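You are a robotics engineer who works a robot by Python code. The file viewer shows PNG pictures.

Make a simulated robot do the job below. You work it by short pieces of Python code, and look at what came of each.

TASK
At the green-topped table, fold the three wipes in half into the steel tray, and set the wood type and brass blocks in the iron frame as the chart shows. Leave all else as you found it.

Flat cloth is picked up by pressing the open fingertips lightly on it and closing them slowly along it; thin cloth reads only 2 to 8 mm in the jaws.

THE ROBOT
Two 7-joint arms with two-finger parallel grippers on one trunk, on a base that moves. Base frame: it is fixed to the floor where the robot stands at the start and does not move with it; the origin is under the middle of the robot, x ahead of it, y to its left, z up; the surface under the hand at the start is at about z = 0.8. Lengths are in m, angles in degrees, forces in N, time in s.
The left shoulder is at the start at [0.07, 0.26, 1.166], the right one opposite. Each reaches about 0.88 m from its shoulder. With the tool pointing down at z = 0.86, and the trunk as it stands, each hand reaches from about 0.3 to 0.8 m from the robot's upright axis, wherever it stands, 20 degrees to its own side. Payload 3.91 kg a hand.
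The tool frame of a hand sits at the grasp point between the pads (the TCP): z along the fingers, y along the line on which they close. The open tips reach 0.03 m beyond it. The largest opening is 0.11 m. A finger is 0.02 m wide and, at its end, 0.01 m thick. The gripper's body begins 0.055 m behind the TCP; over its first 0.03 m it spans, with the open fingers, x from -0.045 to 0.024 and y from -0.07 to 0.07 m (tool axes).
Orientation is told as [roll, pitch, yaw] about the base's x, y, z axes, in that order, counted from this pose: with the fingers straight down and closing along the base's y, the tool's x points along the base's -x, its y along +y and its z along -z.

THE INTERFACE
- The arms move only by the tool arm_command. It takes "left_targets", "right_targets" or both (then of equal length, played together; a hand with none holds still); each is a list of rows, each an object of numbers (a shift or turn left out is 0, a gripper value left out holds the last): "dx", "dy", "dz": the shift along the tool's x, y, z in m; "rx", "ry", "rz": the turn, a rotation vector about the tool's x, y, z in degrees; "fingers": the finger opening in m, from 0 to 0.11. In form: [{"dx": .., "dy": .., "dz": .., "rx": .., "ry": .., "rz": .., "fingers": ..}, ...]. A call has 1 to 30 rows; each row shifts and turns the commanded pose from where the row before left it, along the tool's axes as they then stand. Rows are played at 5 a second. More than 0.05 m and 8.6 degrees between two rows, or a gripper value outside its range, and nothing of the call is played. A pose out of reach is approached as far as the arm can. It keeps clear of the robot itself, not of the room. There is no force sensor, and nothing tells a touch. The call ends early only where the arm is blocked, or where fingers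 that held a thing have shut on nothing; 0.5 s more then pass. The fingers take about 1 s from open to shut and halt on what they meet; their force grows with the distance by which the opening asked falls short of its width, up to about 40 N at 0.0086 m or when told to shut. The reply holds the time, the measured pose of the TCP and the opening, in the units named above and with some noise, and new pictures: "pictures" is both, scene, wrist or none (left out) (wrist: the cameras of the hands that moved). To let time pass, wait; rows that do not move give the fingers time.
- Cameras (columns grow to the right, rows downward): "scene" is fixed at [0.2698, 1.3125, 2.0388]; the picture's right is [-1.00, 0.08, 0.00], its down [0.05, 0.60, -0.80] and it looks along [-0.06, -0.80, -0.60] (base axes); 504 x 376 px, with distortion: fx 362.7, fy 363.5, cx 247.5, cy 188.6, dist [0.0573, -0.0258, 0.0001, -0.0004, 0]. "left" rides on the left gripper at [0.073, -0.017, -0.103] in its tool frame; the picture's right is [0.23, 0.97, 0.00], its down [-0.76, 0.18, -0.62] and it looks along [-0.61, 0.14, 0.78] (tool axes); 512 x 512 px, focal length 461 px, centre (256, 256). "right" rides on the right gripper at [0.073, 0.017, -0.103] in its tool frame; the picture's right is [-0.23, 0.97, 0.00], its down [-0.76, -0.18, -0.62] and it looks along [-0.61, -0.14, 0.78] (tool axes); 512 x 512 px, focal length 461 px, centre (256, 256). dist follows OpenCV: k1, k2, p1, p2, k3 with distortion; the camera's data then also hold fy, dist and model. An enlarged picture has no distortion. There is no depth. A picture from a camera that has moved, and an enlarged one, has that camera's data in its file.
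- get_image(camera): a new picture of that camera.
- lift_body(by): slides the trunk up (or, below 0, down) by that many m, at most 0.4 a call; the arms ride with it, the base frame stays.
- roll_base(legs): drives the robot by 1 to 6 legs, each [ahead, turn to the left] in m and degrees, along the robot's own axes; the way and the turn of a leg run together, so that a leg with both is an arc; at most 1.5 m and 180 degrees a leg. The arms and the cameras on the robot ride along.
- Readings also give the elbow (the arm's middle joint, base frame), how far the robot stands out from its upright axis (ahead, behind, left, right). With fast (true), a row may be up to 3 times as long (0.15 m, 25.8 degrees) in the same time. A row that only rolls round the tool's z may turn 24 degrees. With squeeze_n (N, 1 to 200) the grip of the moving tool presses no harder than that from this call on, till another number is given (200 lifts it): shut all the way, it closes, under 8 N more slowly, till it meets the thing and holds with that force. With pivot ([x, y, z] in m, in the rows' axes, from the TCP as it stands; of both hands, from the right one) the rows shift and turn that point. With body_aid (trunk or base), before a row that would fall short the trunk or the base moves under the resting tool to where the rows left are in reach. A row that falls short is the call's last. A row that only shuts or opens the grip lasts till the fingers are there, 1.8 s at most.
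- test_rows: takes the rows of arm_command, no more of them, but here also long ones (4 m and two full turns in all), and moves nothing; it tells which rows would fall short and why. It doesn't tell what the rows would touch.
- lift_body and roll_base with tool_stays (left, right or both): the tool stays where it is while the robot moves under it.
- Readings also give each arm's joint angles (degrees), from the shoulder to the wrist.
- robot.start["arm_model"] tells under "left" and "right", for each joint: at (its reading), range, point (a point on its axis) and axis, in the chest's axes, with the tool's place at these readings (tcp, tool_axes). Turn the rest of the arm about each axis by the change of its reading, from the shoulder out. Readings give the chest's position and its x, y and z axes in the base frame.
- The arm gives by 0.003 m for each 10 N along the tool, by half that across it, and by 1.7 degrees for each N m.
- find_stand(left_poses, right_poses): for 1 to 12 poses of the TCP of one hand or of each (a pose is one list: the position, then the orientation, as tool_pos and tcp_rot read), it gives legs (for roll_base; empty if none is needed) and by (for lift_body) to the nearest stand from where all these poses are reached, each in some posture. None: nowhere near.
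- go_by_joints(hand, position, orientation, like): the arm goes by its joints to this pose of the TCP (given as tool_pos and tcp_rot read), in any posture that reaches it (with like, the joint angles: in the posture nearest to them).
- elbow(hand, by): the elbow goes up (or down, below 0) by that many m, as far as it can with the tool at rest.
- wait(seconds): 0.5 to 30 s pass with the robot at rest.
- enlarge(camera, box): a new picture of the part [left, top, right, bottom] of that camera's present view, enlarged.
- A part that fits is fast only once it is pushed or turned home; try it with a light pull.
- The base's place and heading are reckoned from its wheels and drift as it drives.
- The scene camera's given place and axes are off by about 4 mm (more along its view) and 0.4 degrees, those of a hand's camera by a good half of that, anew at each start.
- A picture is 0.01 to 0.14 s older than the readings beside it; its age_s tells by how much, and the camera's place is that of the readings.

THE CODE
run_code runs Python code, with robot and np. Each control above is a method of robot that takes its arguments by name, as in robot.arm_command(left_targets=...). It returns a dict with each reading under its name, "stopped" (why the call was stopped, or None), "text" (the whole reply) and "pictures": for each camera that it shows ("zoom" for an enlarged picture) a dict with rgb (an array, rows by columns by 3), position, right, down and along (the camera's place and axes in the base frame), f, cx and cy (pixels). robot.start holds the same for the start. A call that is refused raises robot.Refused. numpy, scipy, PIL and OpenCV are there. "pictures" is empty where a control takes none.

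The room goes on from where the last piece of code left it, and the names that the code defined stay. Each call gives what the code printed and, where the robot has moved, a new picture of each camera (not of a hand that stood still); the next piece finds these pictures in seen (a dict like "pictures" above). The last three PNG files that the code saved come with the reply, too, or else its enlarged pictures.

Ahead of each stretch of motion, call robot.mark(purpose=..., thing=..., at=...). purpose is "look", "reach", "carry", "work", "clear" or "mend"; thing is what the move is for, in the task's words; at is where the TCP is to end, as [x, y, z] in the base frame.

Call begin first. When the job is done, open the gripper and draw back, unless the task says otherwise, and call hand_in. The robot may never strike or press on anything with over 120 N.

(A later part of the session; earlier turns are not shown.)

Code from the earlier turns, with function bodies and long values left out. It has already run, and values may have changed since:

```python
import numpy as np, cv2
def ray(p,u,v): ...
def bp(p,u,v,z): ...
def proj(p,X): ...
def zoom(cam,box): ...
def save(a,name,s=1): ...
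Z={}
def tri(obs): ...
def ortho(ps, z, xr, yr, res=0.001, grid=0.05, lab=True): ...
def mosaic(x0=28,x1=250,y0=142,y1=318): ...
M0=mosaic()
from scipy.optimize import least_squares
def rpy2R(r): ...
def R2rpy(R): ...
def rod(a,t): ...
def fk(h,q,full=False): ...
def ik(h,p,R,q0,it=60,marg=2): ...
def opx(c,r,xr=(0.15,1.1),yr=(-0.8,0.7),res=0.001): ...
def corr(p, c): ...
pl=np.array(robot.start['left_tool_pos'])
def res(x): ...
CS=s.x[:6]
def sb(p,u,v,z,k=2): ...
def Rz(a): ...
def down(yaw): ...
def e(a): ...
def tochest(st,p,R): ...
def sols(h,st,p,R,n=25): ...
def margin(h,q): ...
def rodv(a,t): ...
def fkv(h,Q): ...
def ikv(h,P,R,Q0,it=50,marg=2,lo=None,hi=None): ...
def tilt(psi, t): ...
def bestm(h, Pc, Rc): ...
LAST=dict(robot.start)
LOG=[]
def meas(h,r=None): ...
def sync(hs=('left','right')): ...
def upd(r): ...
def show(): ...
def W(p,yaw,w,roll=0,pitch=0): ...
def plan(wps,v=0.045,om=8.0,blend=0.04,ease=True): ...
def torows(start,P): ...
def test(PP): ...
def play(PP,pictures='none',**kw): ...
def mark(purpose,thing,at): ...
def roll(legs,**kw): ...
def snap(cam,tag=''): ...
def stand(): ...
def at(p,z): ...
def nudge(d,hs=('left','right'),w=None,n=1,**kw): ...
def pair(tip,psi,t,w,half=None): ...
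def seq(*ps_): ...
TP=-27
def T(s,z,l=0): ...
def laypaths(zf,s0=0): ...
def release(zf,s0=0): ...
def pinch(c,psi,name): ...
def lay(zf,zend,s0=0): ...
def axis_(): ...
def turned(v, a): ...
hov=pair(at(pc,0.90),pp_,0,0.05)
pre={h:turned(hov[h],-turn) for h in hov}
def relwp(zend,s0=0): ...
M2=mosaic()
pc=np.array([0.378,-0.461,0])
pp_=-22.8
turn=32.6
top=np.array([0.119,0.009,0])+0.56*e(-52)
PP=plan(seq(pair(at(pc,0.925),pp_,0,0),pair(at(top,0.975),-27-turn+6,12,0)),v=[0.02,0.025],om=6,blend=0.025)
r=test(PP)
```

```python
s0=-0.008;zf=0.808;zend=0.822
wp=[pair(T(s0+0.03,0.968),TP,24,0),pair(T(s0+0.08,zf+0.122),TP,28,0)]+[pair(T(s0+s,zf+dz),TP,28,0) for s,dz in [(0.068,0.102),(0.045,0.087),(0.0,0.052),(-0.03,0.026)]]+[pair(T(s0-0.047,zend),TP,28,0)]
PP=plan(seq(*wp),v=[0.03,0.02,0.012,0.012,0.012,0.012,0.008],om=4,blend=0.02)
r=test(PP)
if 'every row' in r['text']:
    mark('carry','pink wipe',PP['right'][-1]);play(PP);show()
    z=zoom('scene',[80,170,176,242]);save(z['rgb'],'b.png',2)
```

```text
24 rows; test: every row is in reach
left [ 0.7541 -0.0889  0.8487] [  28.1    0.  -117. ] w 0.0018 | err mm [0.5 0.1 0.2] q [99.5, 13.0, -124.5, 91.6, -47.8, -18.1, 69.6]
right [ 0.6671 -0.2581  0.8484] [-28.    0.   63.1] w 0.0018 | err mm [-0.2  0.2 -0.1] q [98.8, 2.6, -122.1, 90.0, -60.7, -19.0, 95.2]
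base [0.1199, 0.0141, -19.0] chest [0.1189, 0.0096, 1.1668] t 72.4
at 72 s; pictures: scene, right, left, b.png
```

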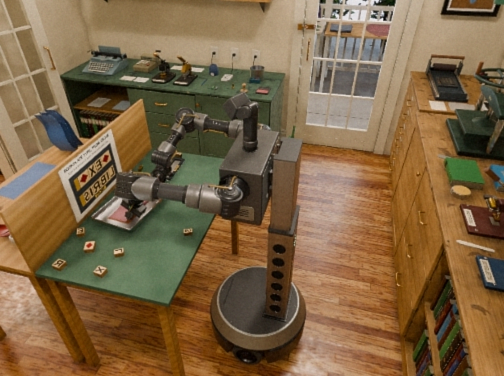

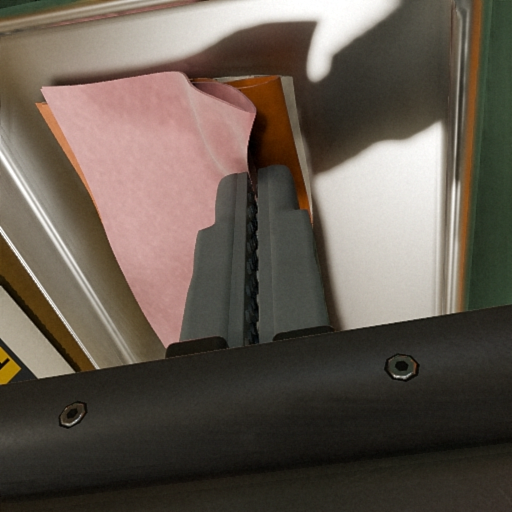

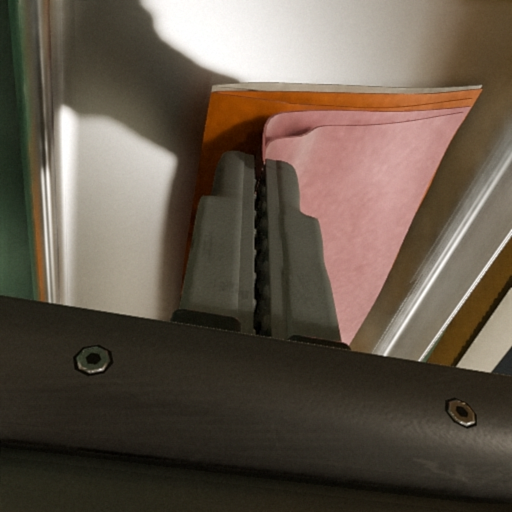

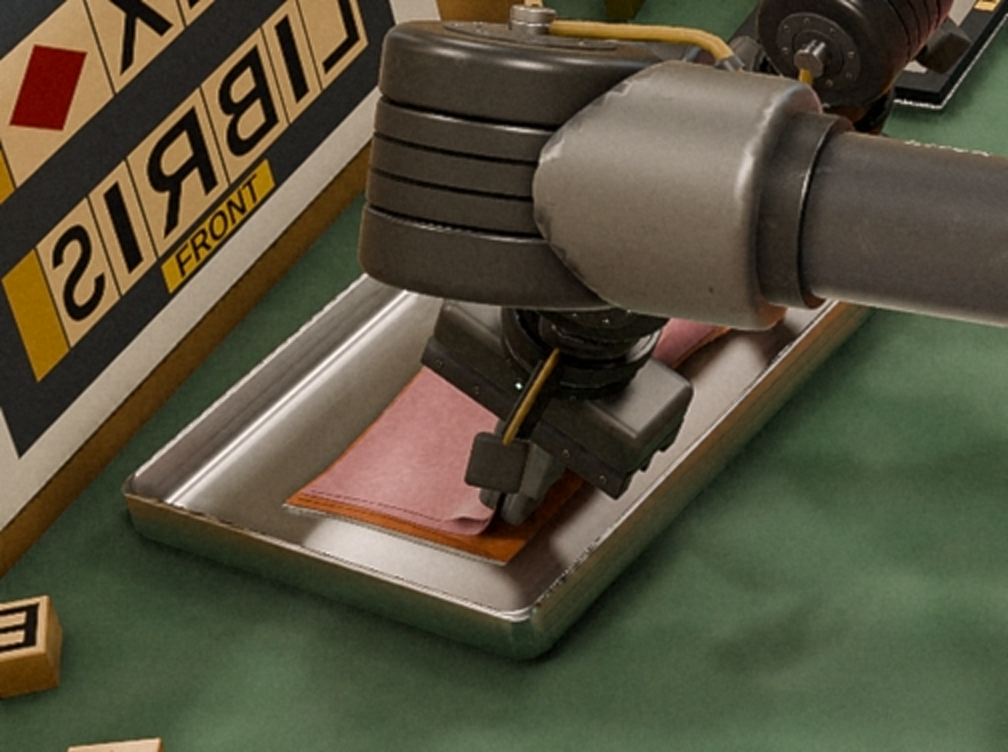

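```python
def get(tag,cam): return [p for p in LOG if p['tag']==tag and p['cam']==cam][-1]
a=get('pinktop','left');b=get('pinktop','right')
save(a['rgb'][0:300,300:512],'a.png',4);save(b['rgb'][100:370,0:230],'b.png',4)
o=ortho([corr(p,CS) for p in M0],0.825,(0.42,1.08),(-0.78,0.32),0.0007)
o2=ortho([corr(p,CS) for p in M2],0.825,(0.42,1.08),(-0.78,0.32),0.0007)
o[:,:int(0.5/0.0007)]=o2[:,:int(0.5/0.0007)]
save(o,'o.png')
```

```text
at 72 s; pictures: a.png, b.png, o.png
```

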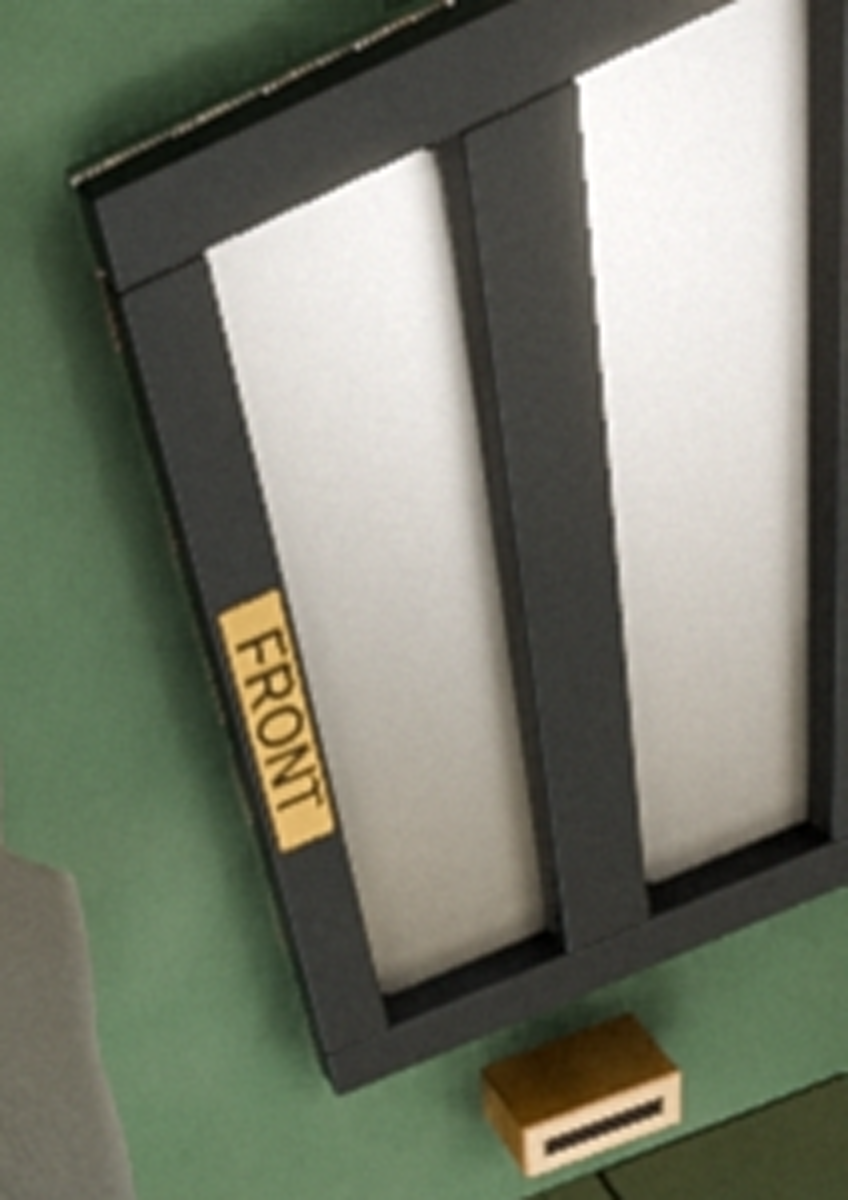

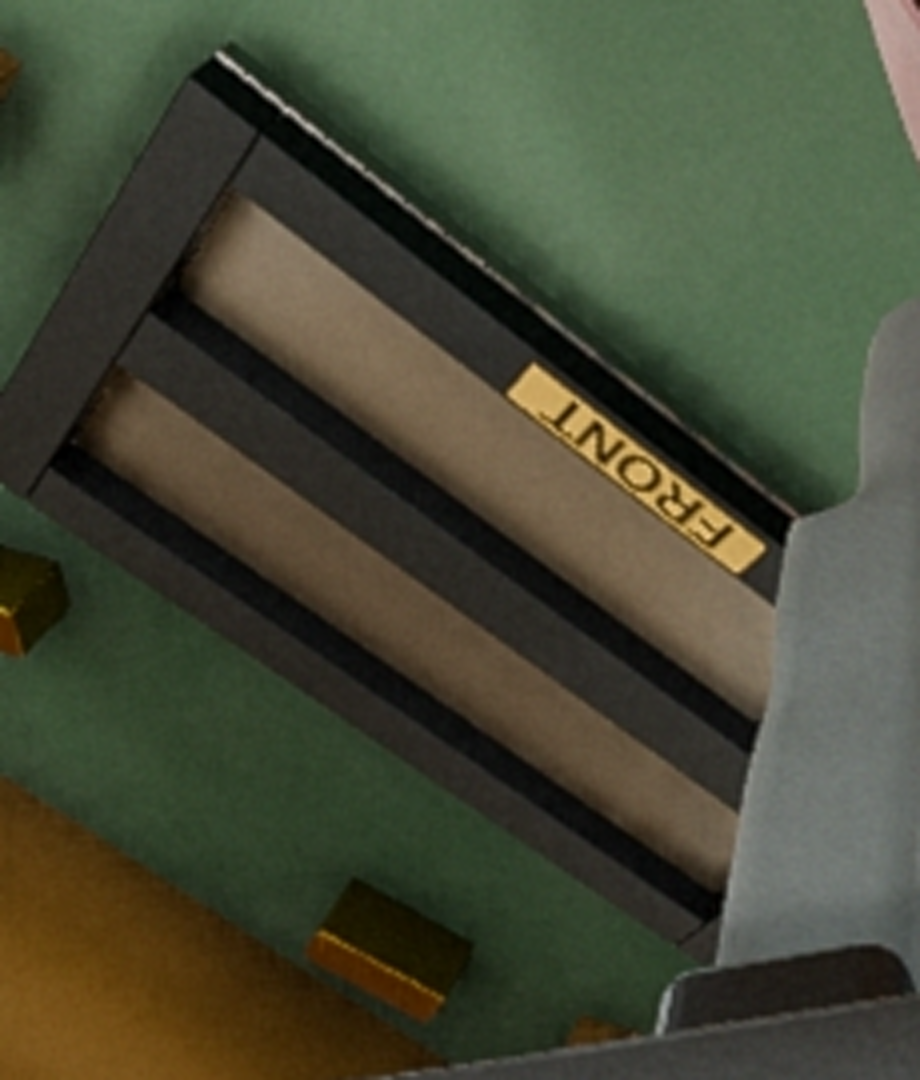

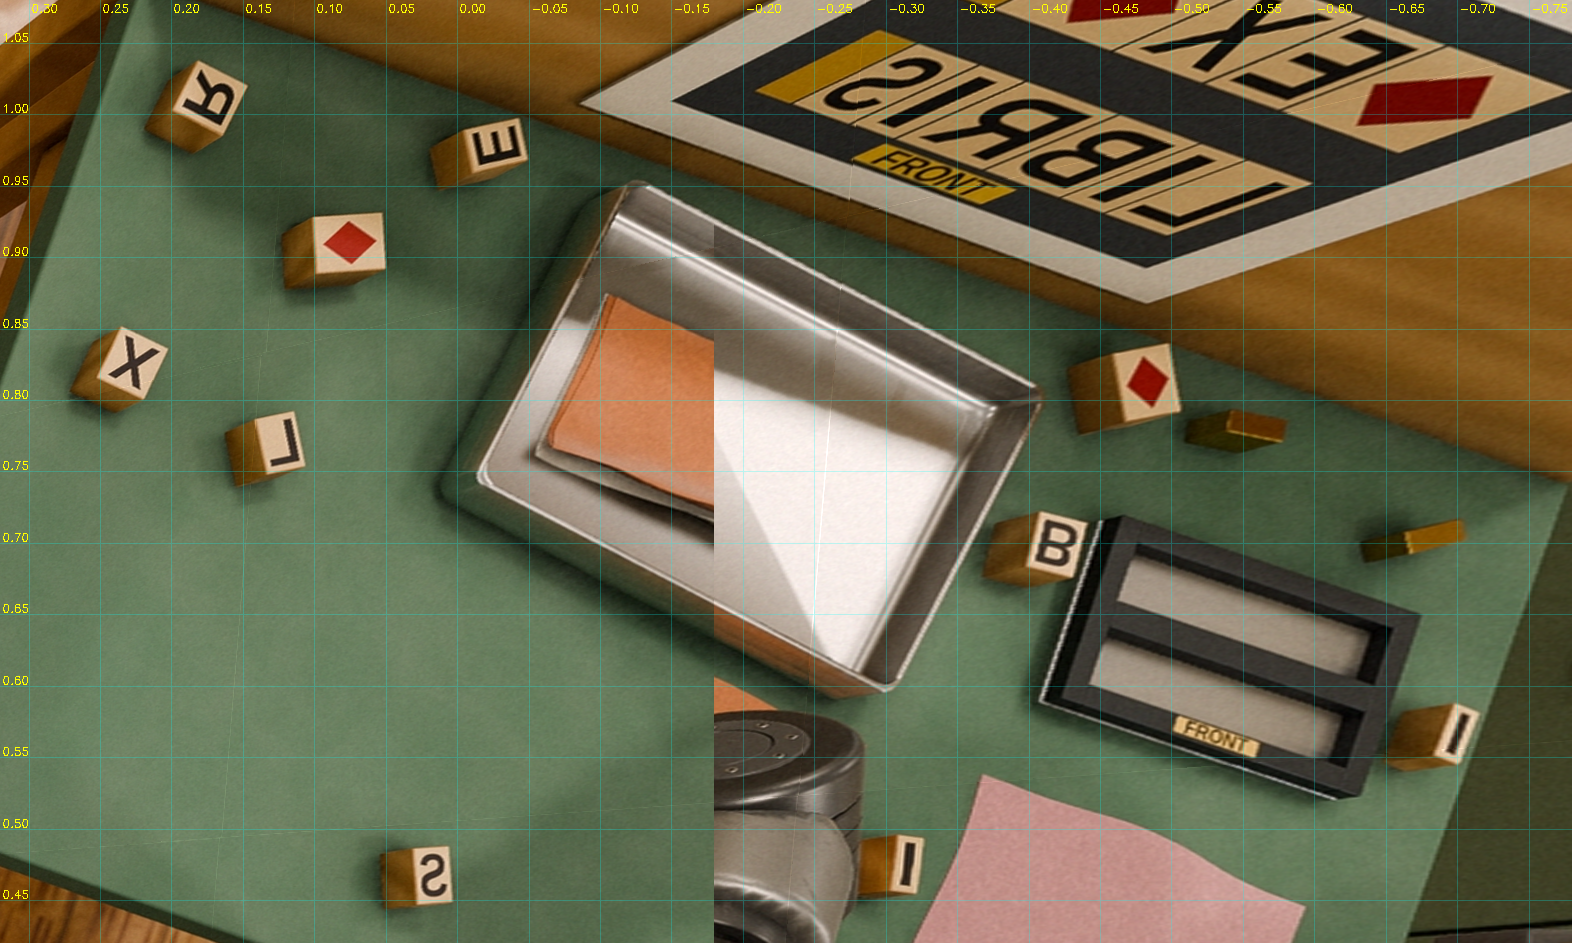

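```python
def pa(u,v): return (300+(u+.5)/4-.5,(v+.5)/4-.5)
def pb(u,v): return ((u+.5)/4-.5,100+(v+.5)/4-.5)
for (u1,v1),(u2,v2) in [((338,1093),(196,78)),((566,952),(153,312)),((651,916),(116,364)),((222,613),(742,574)),((281,854),(531,362)),((276,589),(765,546))]:
    print(tri([(a,*pa(u1,v1)),(b,*pb(u2,v2))]))
# board foot
print('board',[sb(Z['a'],u,v,0.801).round(4) for u,v in [(72,600),(350,300),(625,0)]],[sb(Z['e'],u,v,0.801).round(4) for u,v in [(0,290),(213,63)]])
N_=e(-19.5)
print([round(sb(Z['a'],u,v,0.801)@N_,4) for u,v in [(72,600),(350,300),(625,0)]],[round(sb(Z['e'],u,v,0.801)@N_,4) for u,v in [(0,290),(213,63)]],[round(bp(b,*pb(u,v),0.801)@N_,4) for u,v in [(0,778),(440,1058)]])
def planeview(p,O,ax,ay,xr,yr,res,grid=0.02):
    xs=np.arange(xr[0],xr[1],res);ys=np.arange(yr[1],yr[0],-res);Y,X=np.meshgrid(ys,xs,indexing='ij')
    P=np.asarray(O)+X[...,None]*ax+Y[...,None]*ay
    out=np.zeros(X.shape+(3,),np.uint8)
    for q in (p if isinstance(p,list) else [p]):
        uv=proj(q,P).astype(np.float32);h,w=q['rgb'].shape[:2]
        m=(uv[...,0]>=0)&(uv[...,0]<w-1)&(uv[...,1]>=0)&(uv[...,1]<h-1)&(((P-q['position'])@q['along'])>0)
        out[m]=cv2.remap(q['rgb'],uv[...,0],uv[...,1],cv2.INTER_CUBIC)[m]
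    if grid:
        o2=out.copy()
        for x in np.arange(np.ceil(xr[0]/grid)*grid,xr[1],grid):
            c=int(round((x-xr[0])/res));cv2.line(o2,(c,0),(c,out.shape[0]),(0,255,255),1)
        for y in np.arange(np.ceil(yr[0]/grid)*grid,yr[1],grid):
            r=int(round((yr[1]-y)/res));cv2.line(o2,(0,r),(out.shape[1],r),(0,255,255),1)
        out=cv2.addWeighted(out,0.75,o2,0.25,0)
        for x in np.arange(np.ceil(xr[0]/grid)*grid,xr[1],grid): cv2.putText(out,'%d'%round(x*1000),(int(round((x-xr[0])/res))+2,12),0,0.38,(255,255,0),1)
        for y in np.arange(np.ceil(yr[0]/grid)*grid,yr[1],grid): cv2.putText(out,'%d'%round(y*1000),(2,int(round((yr[1]-y)/res))-2),0,0.38,(255,255,0),1)
    return out
M0c=[corr(p,CS) for p in M0]
v1=planeview(M0c,pl+[0,0.0,0],np.array([-1.,0,0]),np.array([0,0,1.]),(-0.12,0.12),(-0.1,0.3),0.0005)
zc_=corr(z,CS);m=meas('left');Rm=rpy2R(m[3:6])
v2=planeview(zc_,m[:3]+0.024*Rm[:,0],-Rm[:,1],-Rm[:,2],(-0.12,0.12),(-0.1,0.3),0.0005)
save(np.hstack([v1,v2]),'a.png')
```

```text
(array([ 0.52144724, -0.63522322,  0.82070863]), [array([0., 0.]), array([ 0., -0.])])
(array([ 0.57979259, -0.63894561,  0.82143587]), [array([0.1, 0. ]), array([ 0.1, -0. ])])
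(array([ 0.59858107, -0.64593381,  0.82098996]), [array([0.1, 0.1]), array([ 0.1, -0.1])])
(array([ 0.56998933, -0.50654746,  0.82584365]), [array([4.9, 1.9]), array([ 4.3, -1.6])])
(array([ 0.54796929, -0.56278904,  0.82205295]), [array([0.7, 0.3]), array([ 0.7, -0.3])])
(array([ 0.57629728, -0.50983934,  0.81601849]), [array([-4.2, -1.4]), array([-3.6,  1.5])])
board [array([1.1077, 0.1975, 0.801 ]), array([1.0565, 0.0522, 0.801 ]), array([ 0.9982, -0.1168,  0.801 ])] [array([ 0.8057, -0.6651,  0.801 ]), array([ 0.7516, -0.8158,  0.801 ])]
[np.float64(0.9783), np.float64(0.9785), np.float64(0.98)] [np.float64(0.9815), np.float64(0.9808)] [np.float64(0.9783), np.float64(0.978)]
at 72 s; pictures: a.png
```

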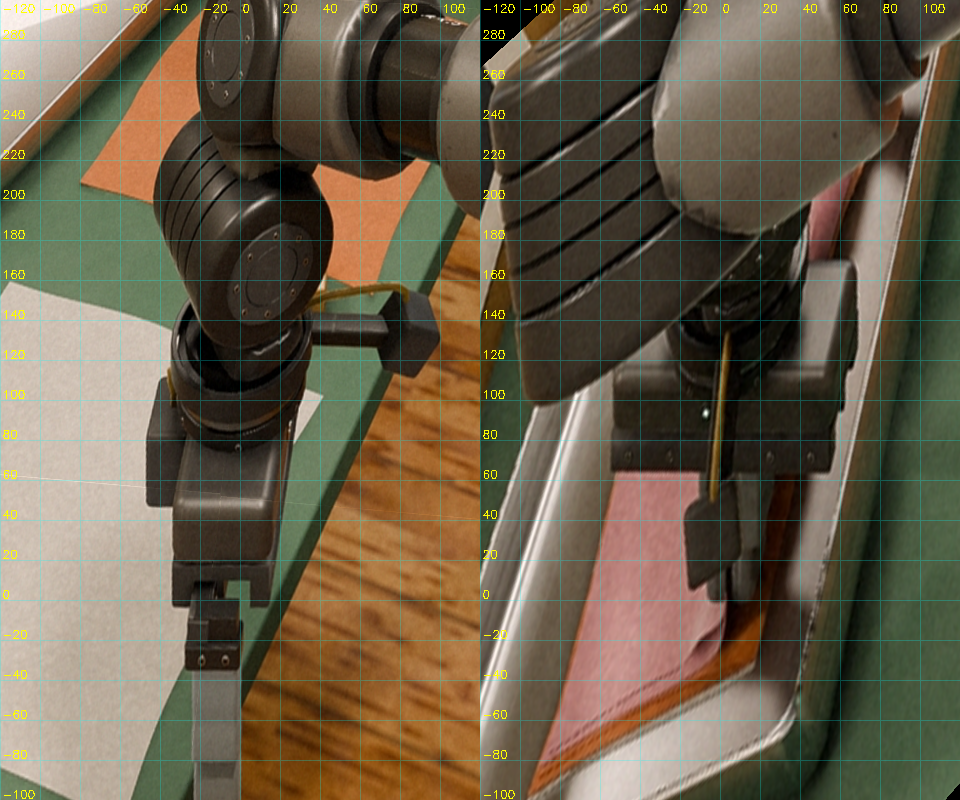

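```python
FU=-18.5
F0=np.array([0.5798,-0.639,0])
def slot(line,t): return F0+(-0.0207 if line=='f' else 0.0407)*e(FU)+t*e(FU+90)
wd=dict(D1=.049,E=.0315,X=.037,D2=.049,br1=.016,L=.0285,I2=.0195,B=.034,R=.039,I1=.0195,S=.0255,br2=.016)
SL={};
for line,names in(('b',['D1','E','X','D2','br1']),('f',['L','I2','B','R','I1','S','br2'])):
    t=0
    for n in names: SL[n]=slot(line,t+wd[n]/2);t+=wd[n]
# name: position, pick yaw, lean, place yaw
BK=dict(D1=((0.814,-0.482),10,-12,71.5),E=((0.978,-0.026),102,30,251.5),X=((0.826,0.228),62,0,71.5),D2=((0.91,0.076),93,0,71.5),br1=((0.782,-0.56),-15,-12,71.5),
 L=((0.77,0.125),101,0,71.5),I2=((0.567,-0.70),70,0,71.5),B=((0.697,-0.42),80,0,251.5),R=((1.01,0.174),152,15,251.5),I1=((0.475,-0.315),87,0,71.5),S=((0.467,0.018),93,0,71.5),br2=((0.705,-0.684),12,0,71.5))
def tcp_of(tip,yaw,pitch): return np.array(tip)-0.03*rpy2R([0,pitch,yaw])[:,2]
def reachq(h,Pc,Rc):
    N=len(Pc);out=np.full(N,-1.);QQ=np.zeros((N,7))
    for mg in (2,6,12):
        for q0 in ([105,5,-125,100,-50,0,90],[105,5,-125,100,-50,0,-90],[100,45,-125,110,-60,0,60],[100,45,-125,110,-60,0,-100]):
            Q,er=ikv(h,Pc,Rc,np.tile(q0,(N,1)),it=35,marg=mg)
            ok=(er<1e-3)&(Q[:,2]<-40)&(Q[:,4]<10)&(Q[:,1]<88)
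            out[ok]=mg;QQ[ok]=Q[ok]
    return out,QQ
hs=np.arange(-50,51,5)
def table(A_,zc=1.166):
    print('axis',A_,zc);print('         '+''.join('%4d'%x for x in hs))
    items=[]
    for n,(xy,y1,pt,y2) in BK.items(): items+=[(n+' pick',np.r_[xy,0.817],y1,pt),(n+' put',at(SL[n],0.82),y2,pt)]
    PR=[tochest((*A_,hd,zc),tcp_of(tip,y,pt)+[0,0,dz],rpy2R([0,pt,y])) for _,tip,y,pt in items for dz in(0,0.07) for hd in hs]
    m,Q=reachq('right',np.array([a for a,b in PR]),np.array([b for a,b in PR]))
    m=m.reshape(len(items),2,-1).min(1);Q=Q.reshape(len(items),2,len(hs),7)[:,0]
    for it_,r,q in zip(items,m,Q):
        k=np.where(r==r.max())[0];k=k[len(k)//2]
        print('%-9s'%it_[0]+''.join('%4d'%x if x>0 else '   .' for x in r),' J7 %d @%d'%(q[k,6],hs[k]))
table((0.29,-0.05))
```

```text
axis (0.29, -0.05) 1.166
          -50 -45 -40 -35 -30 -25 -20 -15 -10  -5   0   5  10  15  20  25  30  35  40  45  50
D1 pick     .   2  12  12  12  12  12  12  12  12  12  12  12   6   .   .   .   .   .   .   .  J7 117 @-15
D1 put     12  12  12  12  12  12  12  12  12   6   .   .   .   .   .   .   .   .   .   .   .  J7 25 @-30
E pick      .   .   .   .   .   .   .   .   .   .   .   .   .   .   .   .   2   2   2   2   2  J7 74 @40
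E put      12  12  12  12  12  12  12  12  12  12   .   .   .   .   .   .   .   .   .   .   .  J7 -146 @-25
X pick      .   .   .   .   .   .   .   .   .   .   .   .   .   .   .   6  12  12  12  12  12  J7 133 @40
X put      12  12  12  12  12  12  12  12  12   6   2   .   .   .   .   .   .   .   .   .   .  J7 46 @-30
D2 pick     .   .   .   .   .   .   .   .   .   .   .   .   2  12  12  12  12  12  12  12  12  J7 90 @35
D2 put     12  12  12  12  12  12  12  12  12  12   6   .   .   .   .   .   .   .   .   .   .  J7 56 @-25
br1 pick    .   6  12  12  12  12  12  12  12  12  12  12   2   .   .   .   .   .   .   .   .  J7 135 @-15
br1 put    12  12  12  12  12  12  12  12  12  12  12   2   .   .   .   .   .   .   .   .   .  J7 52 @-25
L pick      .   .   .   .   .   .   .   .   .   .   .   .   6  12  12  12  12  12  12  12  12  J7 109 @35
L put      12  12  12  12  12  12  12   6   2   .   .   .   .   .   .   .   .   .   .   .   .  J7 38 @-35
I2 pick    12  12  12  12  12  12  12   6   2   .   .   .   .   .   .   .   .   .   .   .   .  J7 21 @-35
I2 put     12  12  12  12  12  12  12  12   6   .   .   .   .   .   .   .   .   .   .   .   .  J7 45 @-30
B pick      6  12  12  12  12  12  12  12  12  12  12  12   6   .   .   .   .   .   .   .   .  J7 64 @-20
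B put      12  12  12  12  12  12  12  12   6   2   .   .   .   .   .   .   .   .   .   .   .  J7 -127 @-30
R pick      .   .   .   .   .   .   .   .   .   .   .   .   .   .   .   .   .   6  12  12  12  J7 21 @45
R put      12  12  12  12  12  12  12  12  12   6   .   .   .   .   .   .   .   .   .   .   .  J7 -131 @-30
I1 pick    12   6   2   .   .   .   .   .   .   .   .   .   .   .   .   .   .   .   .   .   .  J7 80 @-50
I1 put     12  12  12  12  12  12  12  12  12   6   2   .   .   .   .   .   .   .   .   .   .  J7 60 @-30
S pick      .   .   .   .   .   .   .   .   .   .   .   .   .   .   .   .   .   .   .   .   .  J7 0 @0
S put      12  12  12  12  12  12  12  12  12   6   2   .   .   .   .   .   .   .   .   .   .  J7 64 @-30
br2 pick    .   .   .   6  12  12  12  12  12   6   6   .   .   .   .   .   .   .   .   .   .  J7 85 @-20
br2 put    12  12  12  12  12  12  12  12  12   6   2   .   .   .   .   .   .   .   .   .   .  J7 67 @-30
at 72 s; pictures: none, as the robot has not moved
```

```python
BKall=dict(BK)
hs=np.arange(-30,61,5)
BK={k:BKall[k] for k in('E','R','L')}
for A_,zc in(((0.29,-0.05),1.23),((0.33,-0.05),1.166),((0.33,-0.05),1.23)): table(A_,zc)
hs=np.arange(-50,41,5)
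BK={k:BKall[k] for k in('I1','S','br2','R')}
for A_,zc in(((0.16,-0.10),1.23),((0.14,-0.14),1.23)): table(A_,zc)
BK=BKall
```

```text
axis (0.29, -0.05) 1.23
          -30 -25 -20 -15 -10  -5   0   5  10  15  20  25  30  35  40  45  50  55  60
E pick      .   .   .   .   .   .   .   .   .   .   .   .   2   2   6   6   2   2   2  J7 75 @45
E put      12  12  12  12  12  12   .   .   .   .   .   .   .   .   .   .   .   .   .  J7 -148 @-15
R pick      .   .   .   .   .   .   .   .   .   .   .   .   .   .  12  12  12  12  12  J7 19 @50
R put      12  12  12  12  12  12   .   .   .   .   .   .   .   .   .   .   .   .   .  J7 -134 @-15
L pick      .   .   .   .   .   .   .   .   6  12  12  12  12  12  12  12  12  12  12  J7 109 @40
L put      12  12  12  12  12   2   .   .   .   .   .   .   .   .   .   .   .   .   .  J7 40 @-20
axis (0.33, -0.05) 1.166
          -30 -25 -20 -15 -10  -5   0   5  10  15  20  25  30  35  40  45  50  55  60
E pick      .   .   .   .   .   .   .   .   .   .   2   2   2   2   2   2   2   .   .  J7 79 @35
E put      12  12  12  12  12   .   .   .   .   .   .   .   .   .   .   .   .   .   .  J7 -147 @-20
R pick      .   .   .   .   .   .   .   .   .   .   .   .  12  12  12  12  12  12   6  J7 31 @45
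R put      12  12  12  12   6   .   .   .   .   .   .   .   .   .   .   .   .   .   .  J7 -130 @-20
L pick      .   .   .   .   .   .   .   .   6  12  12  12  12  12  12  12  12   6   2  J7 117 @35
L put      12  12  12   6   .   .   .   .   .   .   .   .   .   .   .   .   .   .   .  J7 43 @-25
axis (0.33, -0.05) 1.23
          -30 -25 -20 -15 -10  -5   0   5  10  15  20  25  30  35  40  45  50  55  60
E pick      .   .   .   .   .   .   .   .   .   .   .   2   6   6   6   6   6   2   2  J7 81 @40
E put      12  12  12  12  12   .   .   .   .   .   .   .   .   .   .   .   .   .   .  J7 -149 @-20
R pick      .   .   .   .   .   .   .   .   .   .   .   .   .  12  12  12  12  12  12  J7 30 @50
R put      12  12  12  12  12   .   .   .   .   .   .   .   .   .   .   .   .   .   .  J7 -134 @-20
L pick      .   .   .   .   .   .   .   .   6  12  12  12  12  12  12  12  12  12   6  J7 113 @35
L put      12  12  12  12   6   .   .   .   .   .   .   .   .   .   .   .   .   .   .  J7 40 @-20
axis (0.16, -0.1) 1.23
          -50 -45 -40 -35 -30 -25 -20 -15 -10  -5   0   5  10  15  20  25  30  35  40
I1 pick     2   6  12  12  12  12  12  12   6   2   .   .   .   .   .   .   .   .   .  J7 85 @-25
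I1 put      .   2  12  12  12  12  12  12  12  12  12  12  12   6   .   .   .   .   .  J7 60 @-15
S pick      .   .   .   .   .   .   .   .   .   .   .   2   6  12  12  12  12   6   6  J7 142 @25
S put       .   2  12  12  12  12  12  12  12  12  12  12  12   6   .   .   .   .   .  J7 62 @-15
br2 pick    .   .   .   .   .   .   .   6  12  12  12  12  12  12   .   .   .   .   .  J7 90 @5
br2 put     .   .  12  12  12  12  12  12  12  12  12  12  12  12   6   .   .   .   .  J7 68 @-10
R pick      .   .   .   .   .   .   .   .   .   .   .   .   .   .   .   .   .   .   .  J7 0 @-5
R put       2  12  12  12  12  12  12  12  12  12  12  12   .   .   .   .   .   .   .  J7 -128 @-20
axis (0.14, -0.14) 1.23
          -50 -45 -40 -35 -30 -25 -20 -15 -10  -5   0   5  10  15  20  25  30  35  40
I1 pick     .   2   6  12  12  12  12  12  12   6   2   .   .   .   .   .   .   .   .  J7 91 @-20
I1 put      .   .   6  12  12  12  12  12  12  12  12  12  12  12   6   .   .   .   .  J7 67 @-10
S pick      .   .   .   .   .   .   .   .   .   .   .   .   2   6  12  12  12  12  12  J7 139 @30
S put       .   .   6  12  12  12  12  12  12  12  12  12  12  12   6   .   .   .   .  J7 69 @-10
br2 pick    .   .   .   .   .   .   .   6  12  12  12  12  12  12   6   .   .   .   .  J7 95 @5
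br2 put     .   .   2  12  12  12  12  12  12  12  12  12  12  12  12   2   .   .   .  J7 74 @-5
R pick      .   .   .   .   .   .   .   .   .   .   .   .   .   .   .   .   .   .   .  J7 0 @-5
R put       .   6  12  12  12  12  12  12  12  12  12  12  12   .   .   .   .   .   .  J7 -122 @-15
at 72 s; pictures: none, as the robot has not moved
```

```python
wp=[pair(T(s0-0.051,zend+0.004),TP,37,0.0),pair(T(s0-0.053,zend+0.009),TP,38,0.022),pair(T(s0-0.066,zend+0.026),TP,35,0.034)]
PP=plan(seq(*wp),v=[0.003,0.002,0.01],om=4,blend=0,ease=False)
PP={h:P for h,P in PP.items()}
for h in PP: PP[h][PP[h][:,6]<0.004,6]=0
print(PP['right'][:,[2,3,6]].round(3).T)
r=test(PP)
if 'every row' in r['text']:
    mark('clear','pink wipe',PP['right'][-1]+np.r_[0,0,0.06,0,0,0,0]);play(PP)
    upd(robot.lift_body(by=0.06));sync();show()
    z=zoom('scene',[80,170,176,242]);save(z['rgb'],'b.png',2)
```

```text
[[ 8.4900e-01  8.5000e-01  8.5000e-01  8.5200e-01  8.5300e-01  8.5700e-01
   8.6500e-01  8.7300e-01]
 [-3.1114e+01 -3.4229e+01 -3.7039e+01 -3.7394e+01 -3.7749e+01 -3.7617e+01
  -3.6308e+01 -3.5000e+01]
 [ 0.0000e+00  0.0000e+00  0.0000e+00  9.0000e-03  1.6000e-02  2.4000e-02
   2.9000e-02  3.4000e-02]]
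8 rows; test: every row is in reach
left [ 0.7341 -0.0788  0.9316] [ 3.50e+01 -1.00e-01 -1.17e+02] w 0.0336 | err mm [0. 0. 0.] q [100.5, 16.4, -121.8, 102.6, -50.8, -30.2, 74.4]
right [ 0.6481 -0.248   0.9319] [-35.    0.   63.2] w 0.0336 | err mm [0. 0. 0.] q [102.1, 0.7, -123.1, 99.4, -65.3, -26.9, 106.6]
base [0.1199, 0.0141, -19.0] chest [0.119, 0.0094, 1.2268] t 75.9
at 76 s; pictures: scene, right, left, b.png
```

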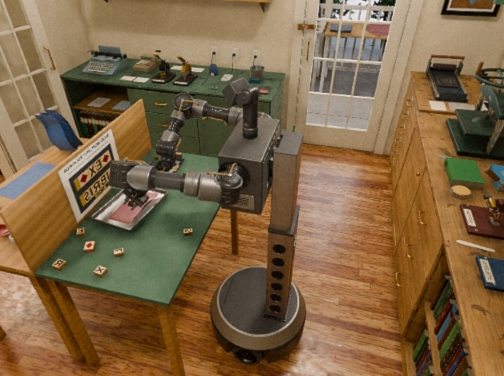

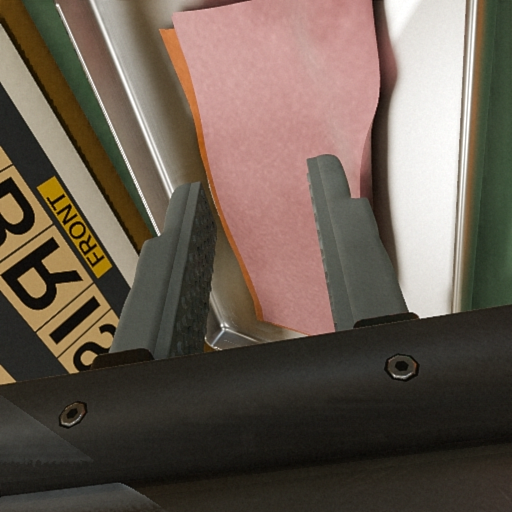

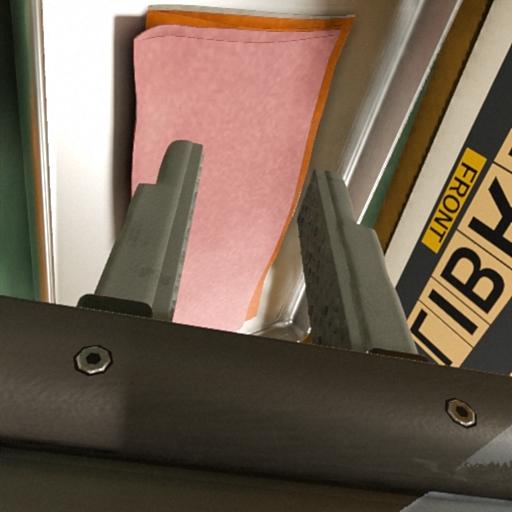

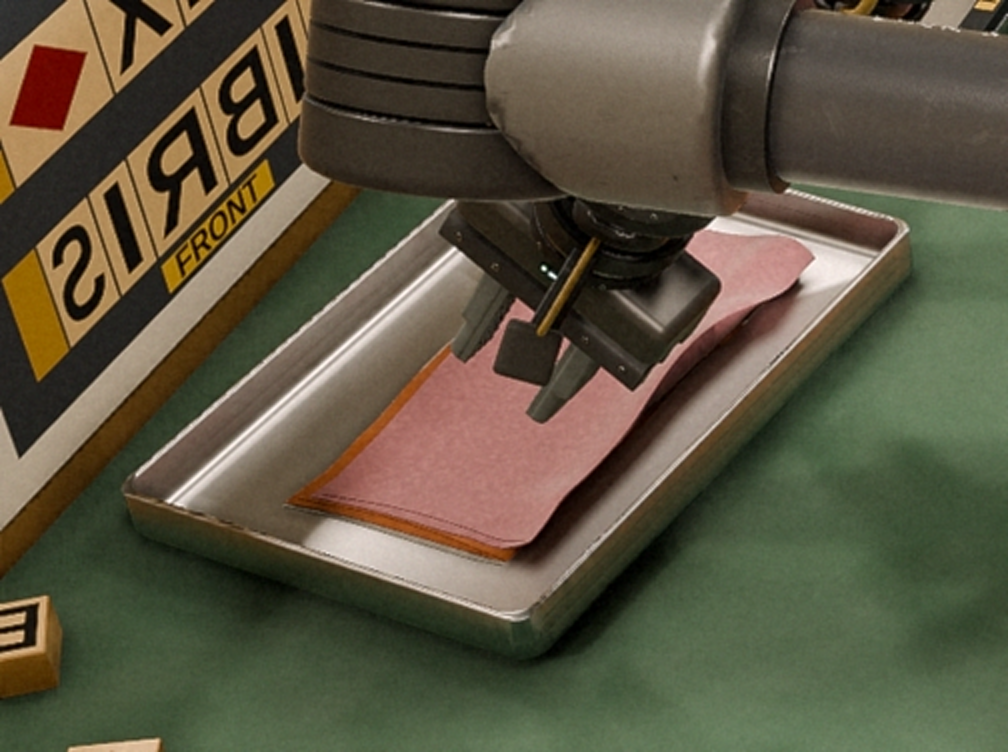

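```python
def rob(x,y,z):
    s=stand();return np.array([s[0],s[1],0])+Rz(s[2])@np.array([x,y,0])+[0,0,z]
def hires(cam,tag='',box=(0,0,512,384),n=2):
    """one picture stitched from enlarged tiles, n times the plain resolution"""
    base=snap(cam,tag);t=512//n
    l0,t0,r0,b0=box;nx=int(np.ceil((r0-l0)/t));ny=int(np.ceil((b0-t0)/t))
    tiles=[]
    for j in range(ny):
        for i in range(nx):
            l=min(l0+i*t,512-t);tt=min(t0+j*t,512-t)
            tiles.append(dict(zoom(cam,[l,tt,l+t,tt+t])))
    base['tiles']=tiles;return base
PP=plan({'left':[W(rob(0.43,0.32,1.0),-109,0.05)],'right':[W(rob(0.53,-0.24,0.94),14,0.058,pitch=-8)]},v=0.04,om=7)
r=test(PP)
if 'every row' in r['text']:
    mark('reach','diamond block',[0.81,-0.48,0.85]);play(PP);show()
    H1=hires('right','pre1')
    for t in H1['tiles']: print(t['rgb'].shape,t['f'],t['cx'],t['cy'],t['position'],t['along'])
    print(H1['position'],H1['along'],H1['f'])
    z=zoom('scene',[86,176,170,239]);save(z['rgb'],'b.png',2)
```

```text
10 rows; test: every row is in reach
left [0.6299 0.17   1.0016] [ 1.000e-01  2.000e-01 -1.088e+02] w 0.0507 | err mm [-0.5  0.1  1.6] q [119.7, 45.9, -125.3, 126.5, -67.8, 8.5, 76.3]
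right [ 0.5386 -0.391   0.9411] [-0.2 -8.  13.9] w 0.0567 | err mm [-1.8  0.8  1.1] q [101.6, 35.1, -113.8, 107.2, -64.8, -1.0, 127.9]
base [0.1199, 0.0141, -19.0] chest [0.1184, 0.0092, 1.2266] t 78.8
(512, 512, 3) 922.1 512.0 512.0 [ 0.4502 -0.3953  1.033 ] [ 0.7245  0.0303 -0.6887]
(512, 512, 3) 922.1 0.0 512.0 [ 0.4502 -0.3953  1.033 ] [ 0.7245  0.0303 -0.6887]
(512, 512, 3) 922.1 512.0 0.0 [ 0.4502 -0.3953  1.033 ] [ 0.7245  0.0303 -0.6887]
(512, 512, 3) 922.1 0.0 0.0 [ 0.4502 -0.3953  1.033 ] [ 0.7245  0.0303 -0.6887]
[ 0.4502 -0.3953  1.033 ] [ 0.7245  0.0303 -0.6887] 461.1
at 79 s; pictures: scene, right, left, b.png
```

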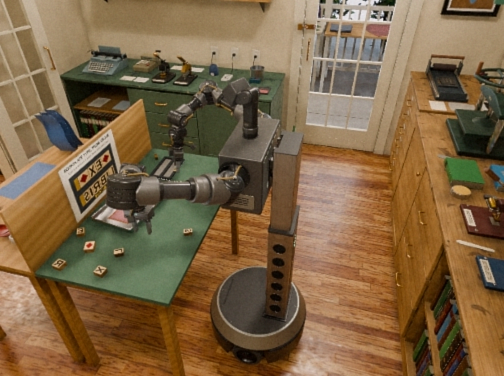

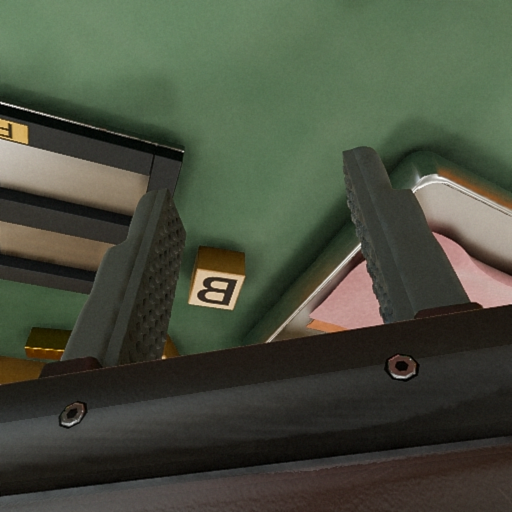

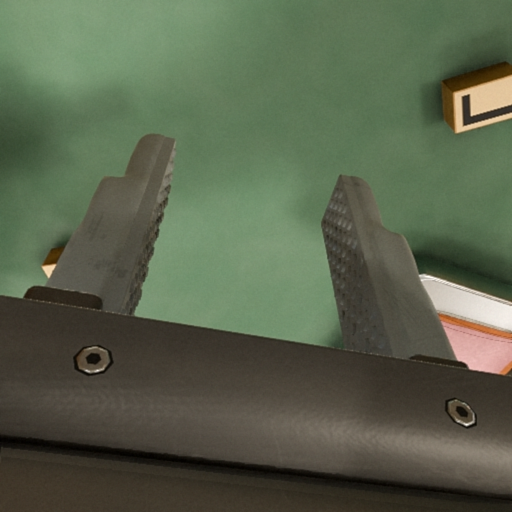

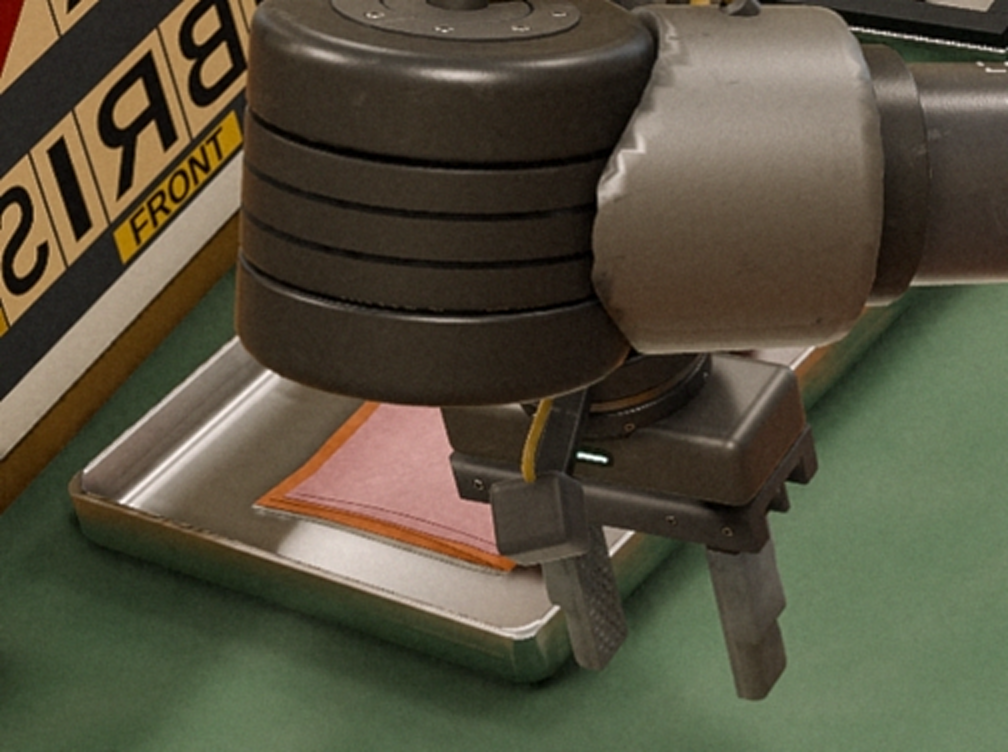

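```python
r=roll([[0.2,0]]);show()
def stitch(H,n=2):
    big=np.zeros((512*n,512*n,3),np.uint8)
    for t in H['tiles']:
        l=int(round(256*n-t['cx']));tp=int(round(256*n-t['cy']));big[tp:tp+512,l:l+512]=t['rgb']
    q={k:v for k,v in H.items() if k not in('tiles','rgb')};q['rgb']=big;q['f']=H['tiles'][0]['f'];q['cx']=q['cy']=256*n-0.5
    return q
H2=hires('right','pre2');H2s=stitch(H2);H1s=stitch(H1)
save(H2s['rgb'],'a.png')
```

```text
left [0.8202 0.1036 1.0019] [   0.2    0.2 -108.9] w 0.0507 | err mm [0. 0. 0.] q [119.7, 45.9, -125.3, 126.5, -67.8, 8.5, 76.3]
right [ 0.7284 -0.4576  0.9417] [-0.3 -8.  13.8] w 0.0567 | err mm [0. 0. 0.] q [101.6, 35.1, -113.8, 107.1, -64.8, -1.0, 127.8]
base [0.3119, -0.055, -19.0] chest [0.3083, -0.0563, 1.2266] t 81.1
at 81 s; pictures: scene, right, left, a.png
```

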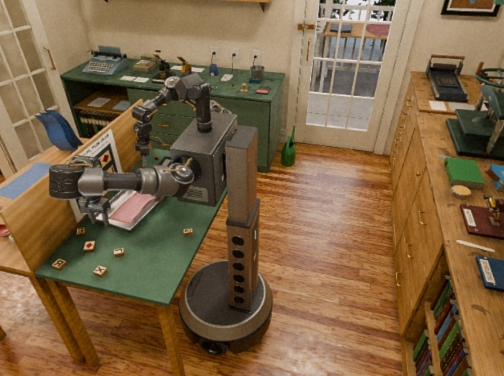

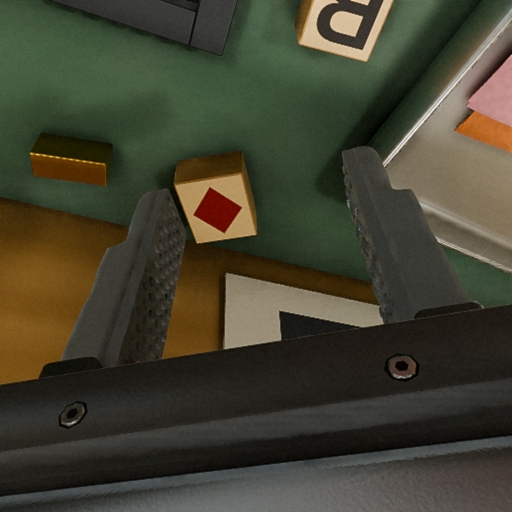

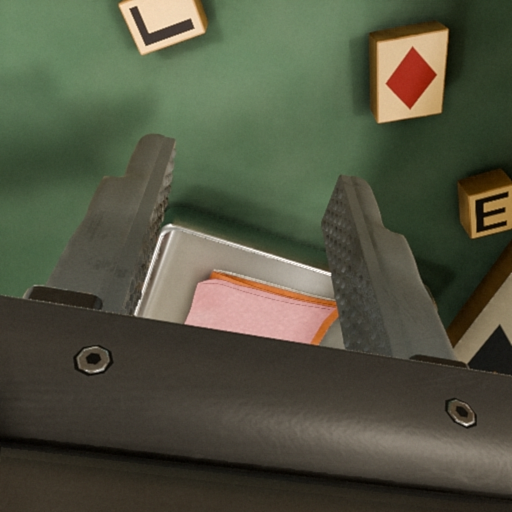

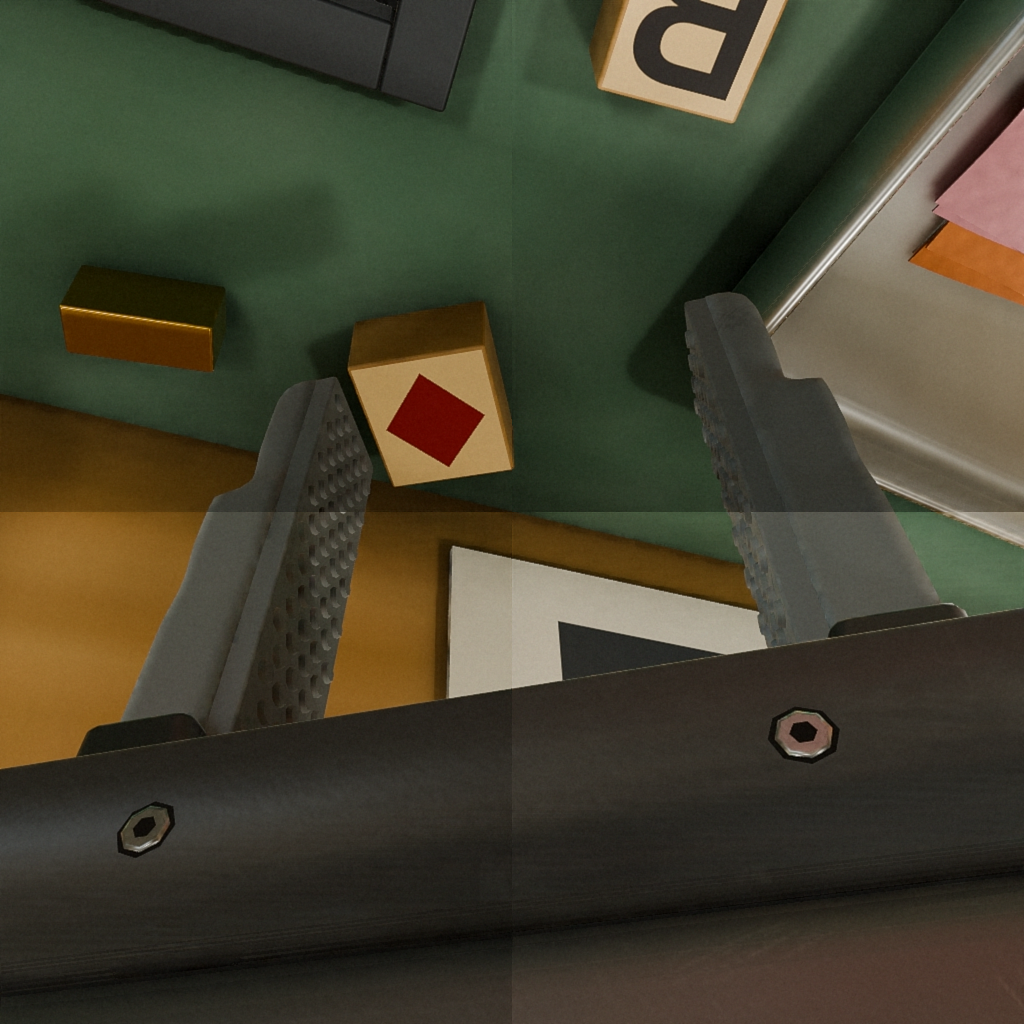

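```python
ZT=0.801
def boxc(x,y,up,w,d,h,z0=ZT):
    # corners: 0..3 top, 4..7 bottom; w across the line, d along 'up'
    U=e(up);Lf=e(up+90);c=np.array([x,y,z0])
    b=[c+a*d/2*U+s*w/2*Lf for a,s in((1,1),(1,-1),(-1,-1),(-1,1))]
    return np.array([p+[0,0,h] for p in b]+b)
def fitbox(p,tops,bots,x0,fix={}):
    names=['x','y','up','w','d','h'];free=[i for i,n in enumerate(names) if n not in fix]
    x0=np.array(x0,float)
    for n,v in fix.items(): x0[names.index(n)]=v
    c=np.mean([bp(p,u,v,ZT+x0[5]) for u,v in tops],0);x0[:2]=c[:2]
    uv=proj(p,boxc(*x0))
    idx=[np.argmin(np.linalg.norm(uv[:4]-t,axis=1)) for t in tops]+[4+np.argmin(np.linalg.norm(uv[4:]-t,axis=1)) for t in bots]
    obs=np.array(list(tops)+list(bots),float)
    def f(v):
        x=x0.copy();x[free]=v;return (proj(p,boxc(*x))[idx]-obs).ravel()
    s=least_squares(f,x0[free],x_scale=np.array([.001,.001,1,.001,.001,.001])[free]);x=x0.copy();x[free]=s.x
    print('box',x.round(4),'rms px %.2f'%np.sqrt(np.mean(s.fun**2)));return x
bD1=fitbox(H2s,[(349,371),(491,344),(514,468),(394,487)],[(355,323),(484,302)],[0,0,-80,.049,.04,.025])
bb1=fitbox(H2s,[(61,306),(212,329),(213,372),(67,352)],[(82,265),(226,288)],[0,0,-105,.016,.04,.025])
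save(H1s['rgb'][150:700,0:600],'a.png',2)
print('board',[round(bp(H2s,u,v,ZT)@N_,4) for u,v in[(0,396),(255,452),(600,530)]])
# the same diamond in the scene picture
zz=corr(Z['b'],CS);print(fitbox(zz,[(838/2,295/2),(916/2,285/2),(922/2,317/2),(839/2,328/2)],[(845/2,357/2),(922/2,345/2)],[0,0,-80,.049,.04,.025]))
zz=corr(Z['a'],CS);print(fitbox(zz,[(662/2,239/2),(767/2,229/2),(745/2,319/2),(635/2,332/2)],[(650/2,372/2),(758/2,361/2)],[0,0,3,.049,.04,.025]))
```

```text
box [ 8.21900e-01 -4.75900e-01 -7.93009e+01  4.80000e-02  4.00000e-02
  2.20000e-02] rms px 1.78
box [ 7.931000e-01 -5.567000e-01 -1.012697e+02  1.510000e-02  3.920000e-02
  2.020000e-02] rms px 0.39
board [np.float64(0.9866), np.float64(0.9851), np.float64(0.9838)]
box [ 8.12200e-01 -4.84600e-01 -7.93044e+01  5.06000e-02  3.93000e-02
  2.23000e-02] rms px 0.70
[ 8.12249233e-01 -4.84645749e-01 -7.93043682e+01  5.05715189e-02
  3.92568750e-02  2.22820386e-02]
box [0.9107 0.0746 3.9068 0.0492 0.0398 0.0221] rms px 0.34
[0.91070649 0.07457157 3.90677872 0.04915803 0.03981674 0.02214266]
at 81 s; pictures: a.png
```

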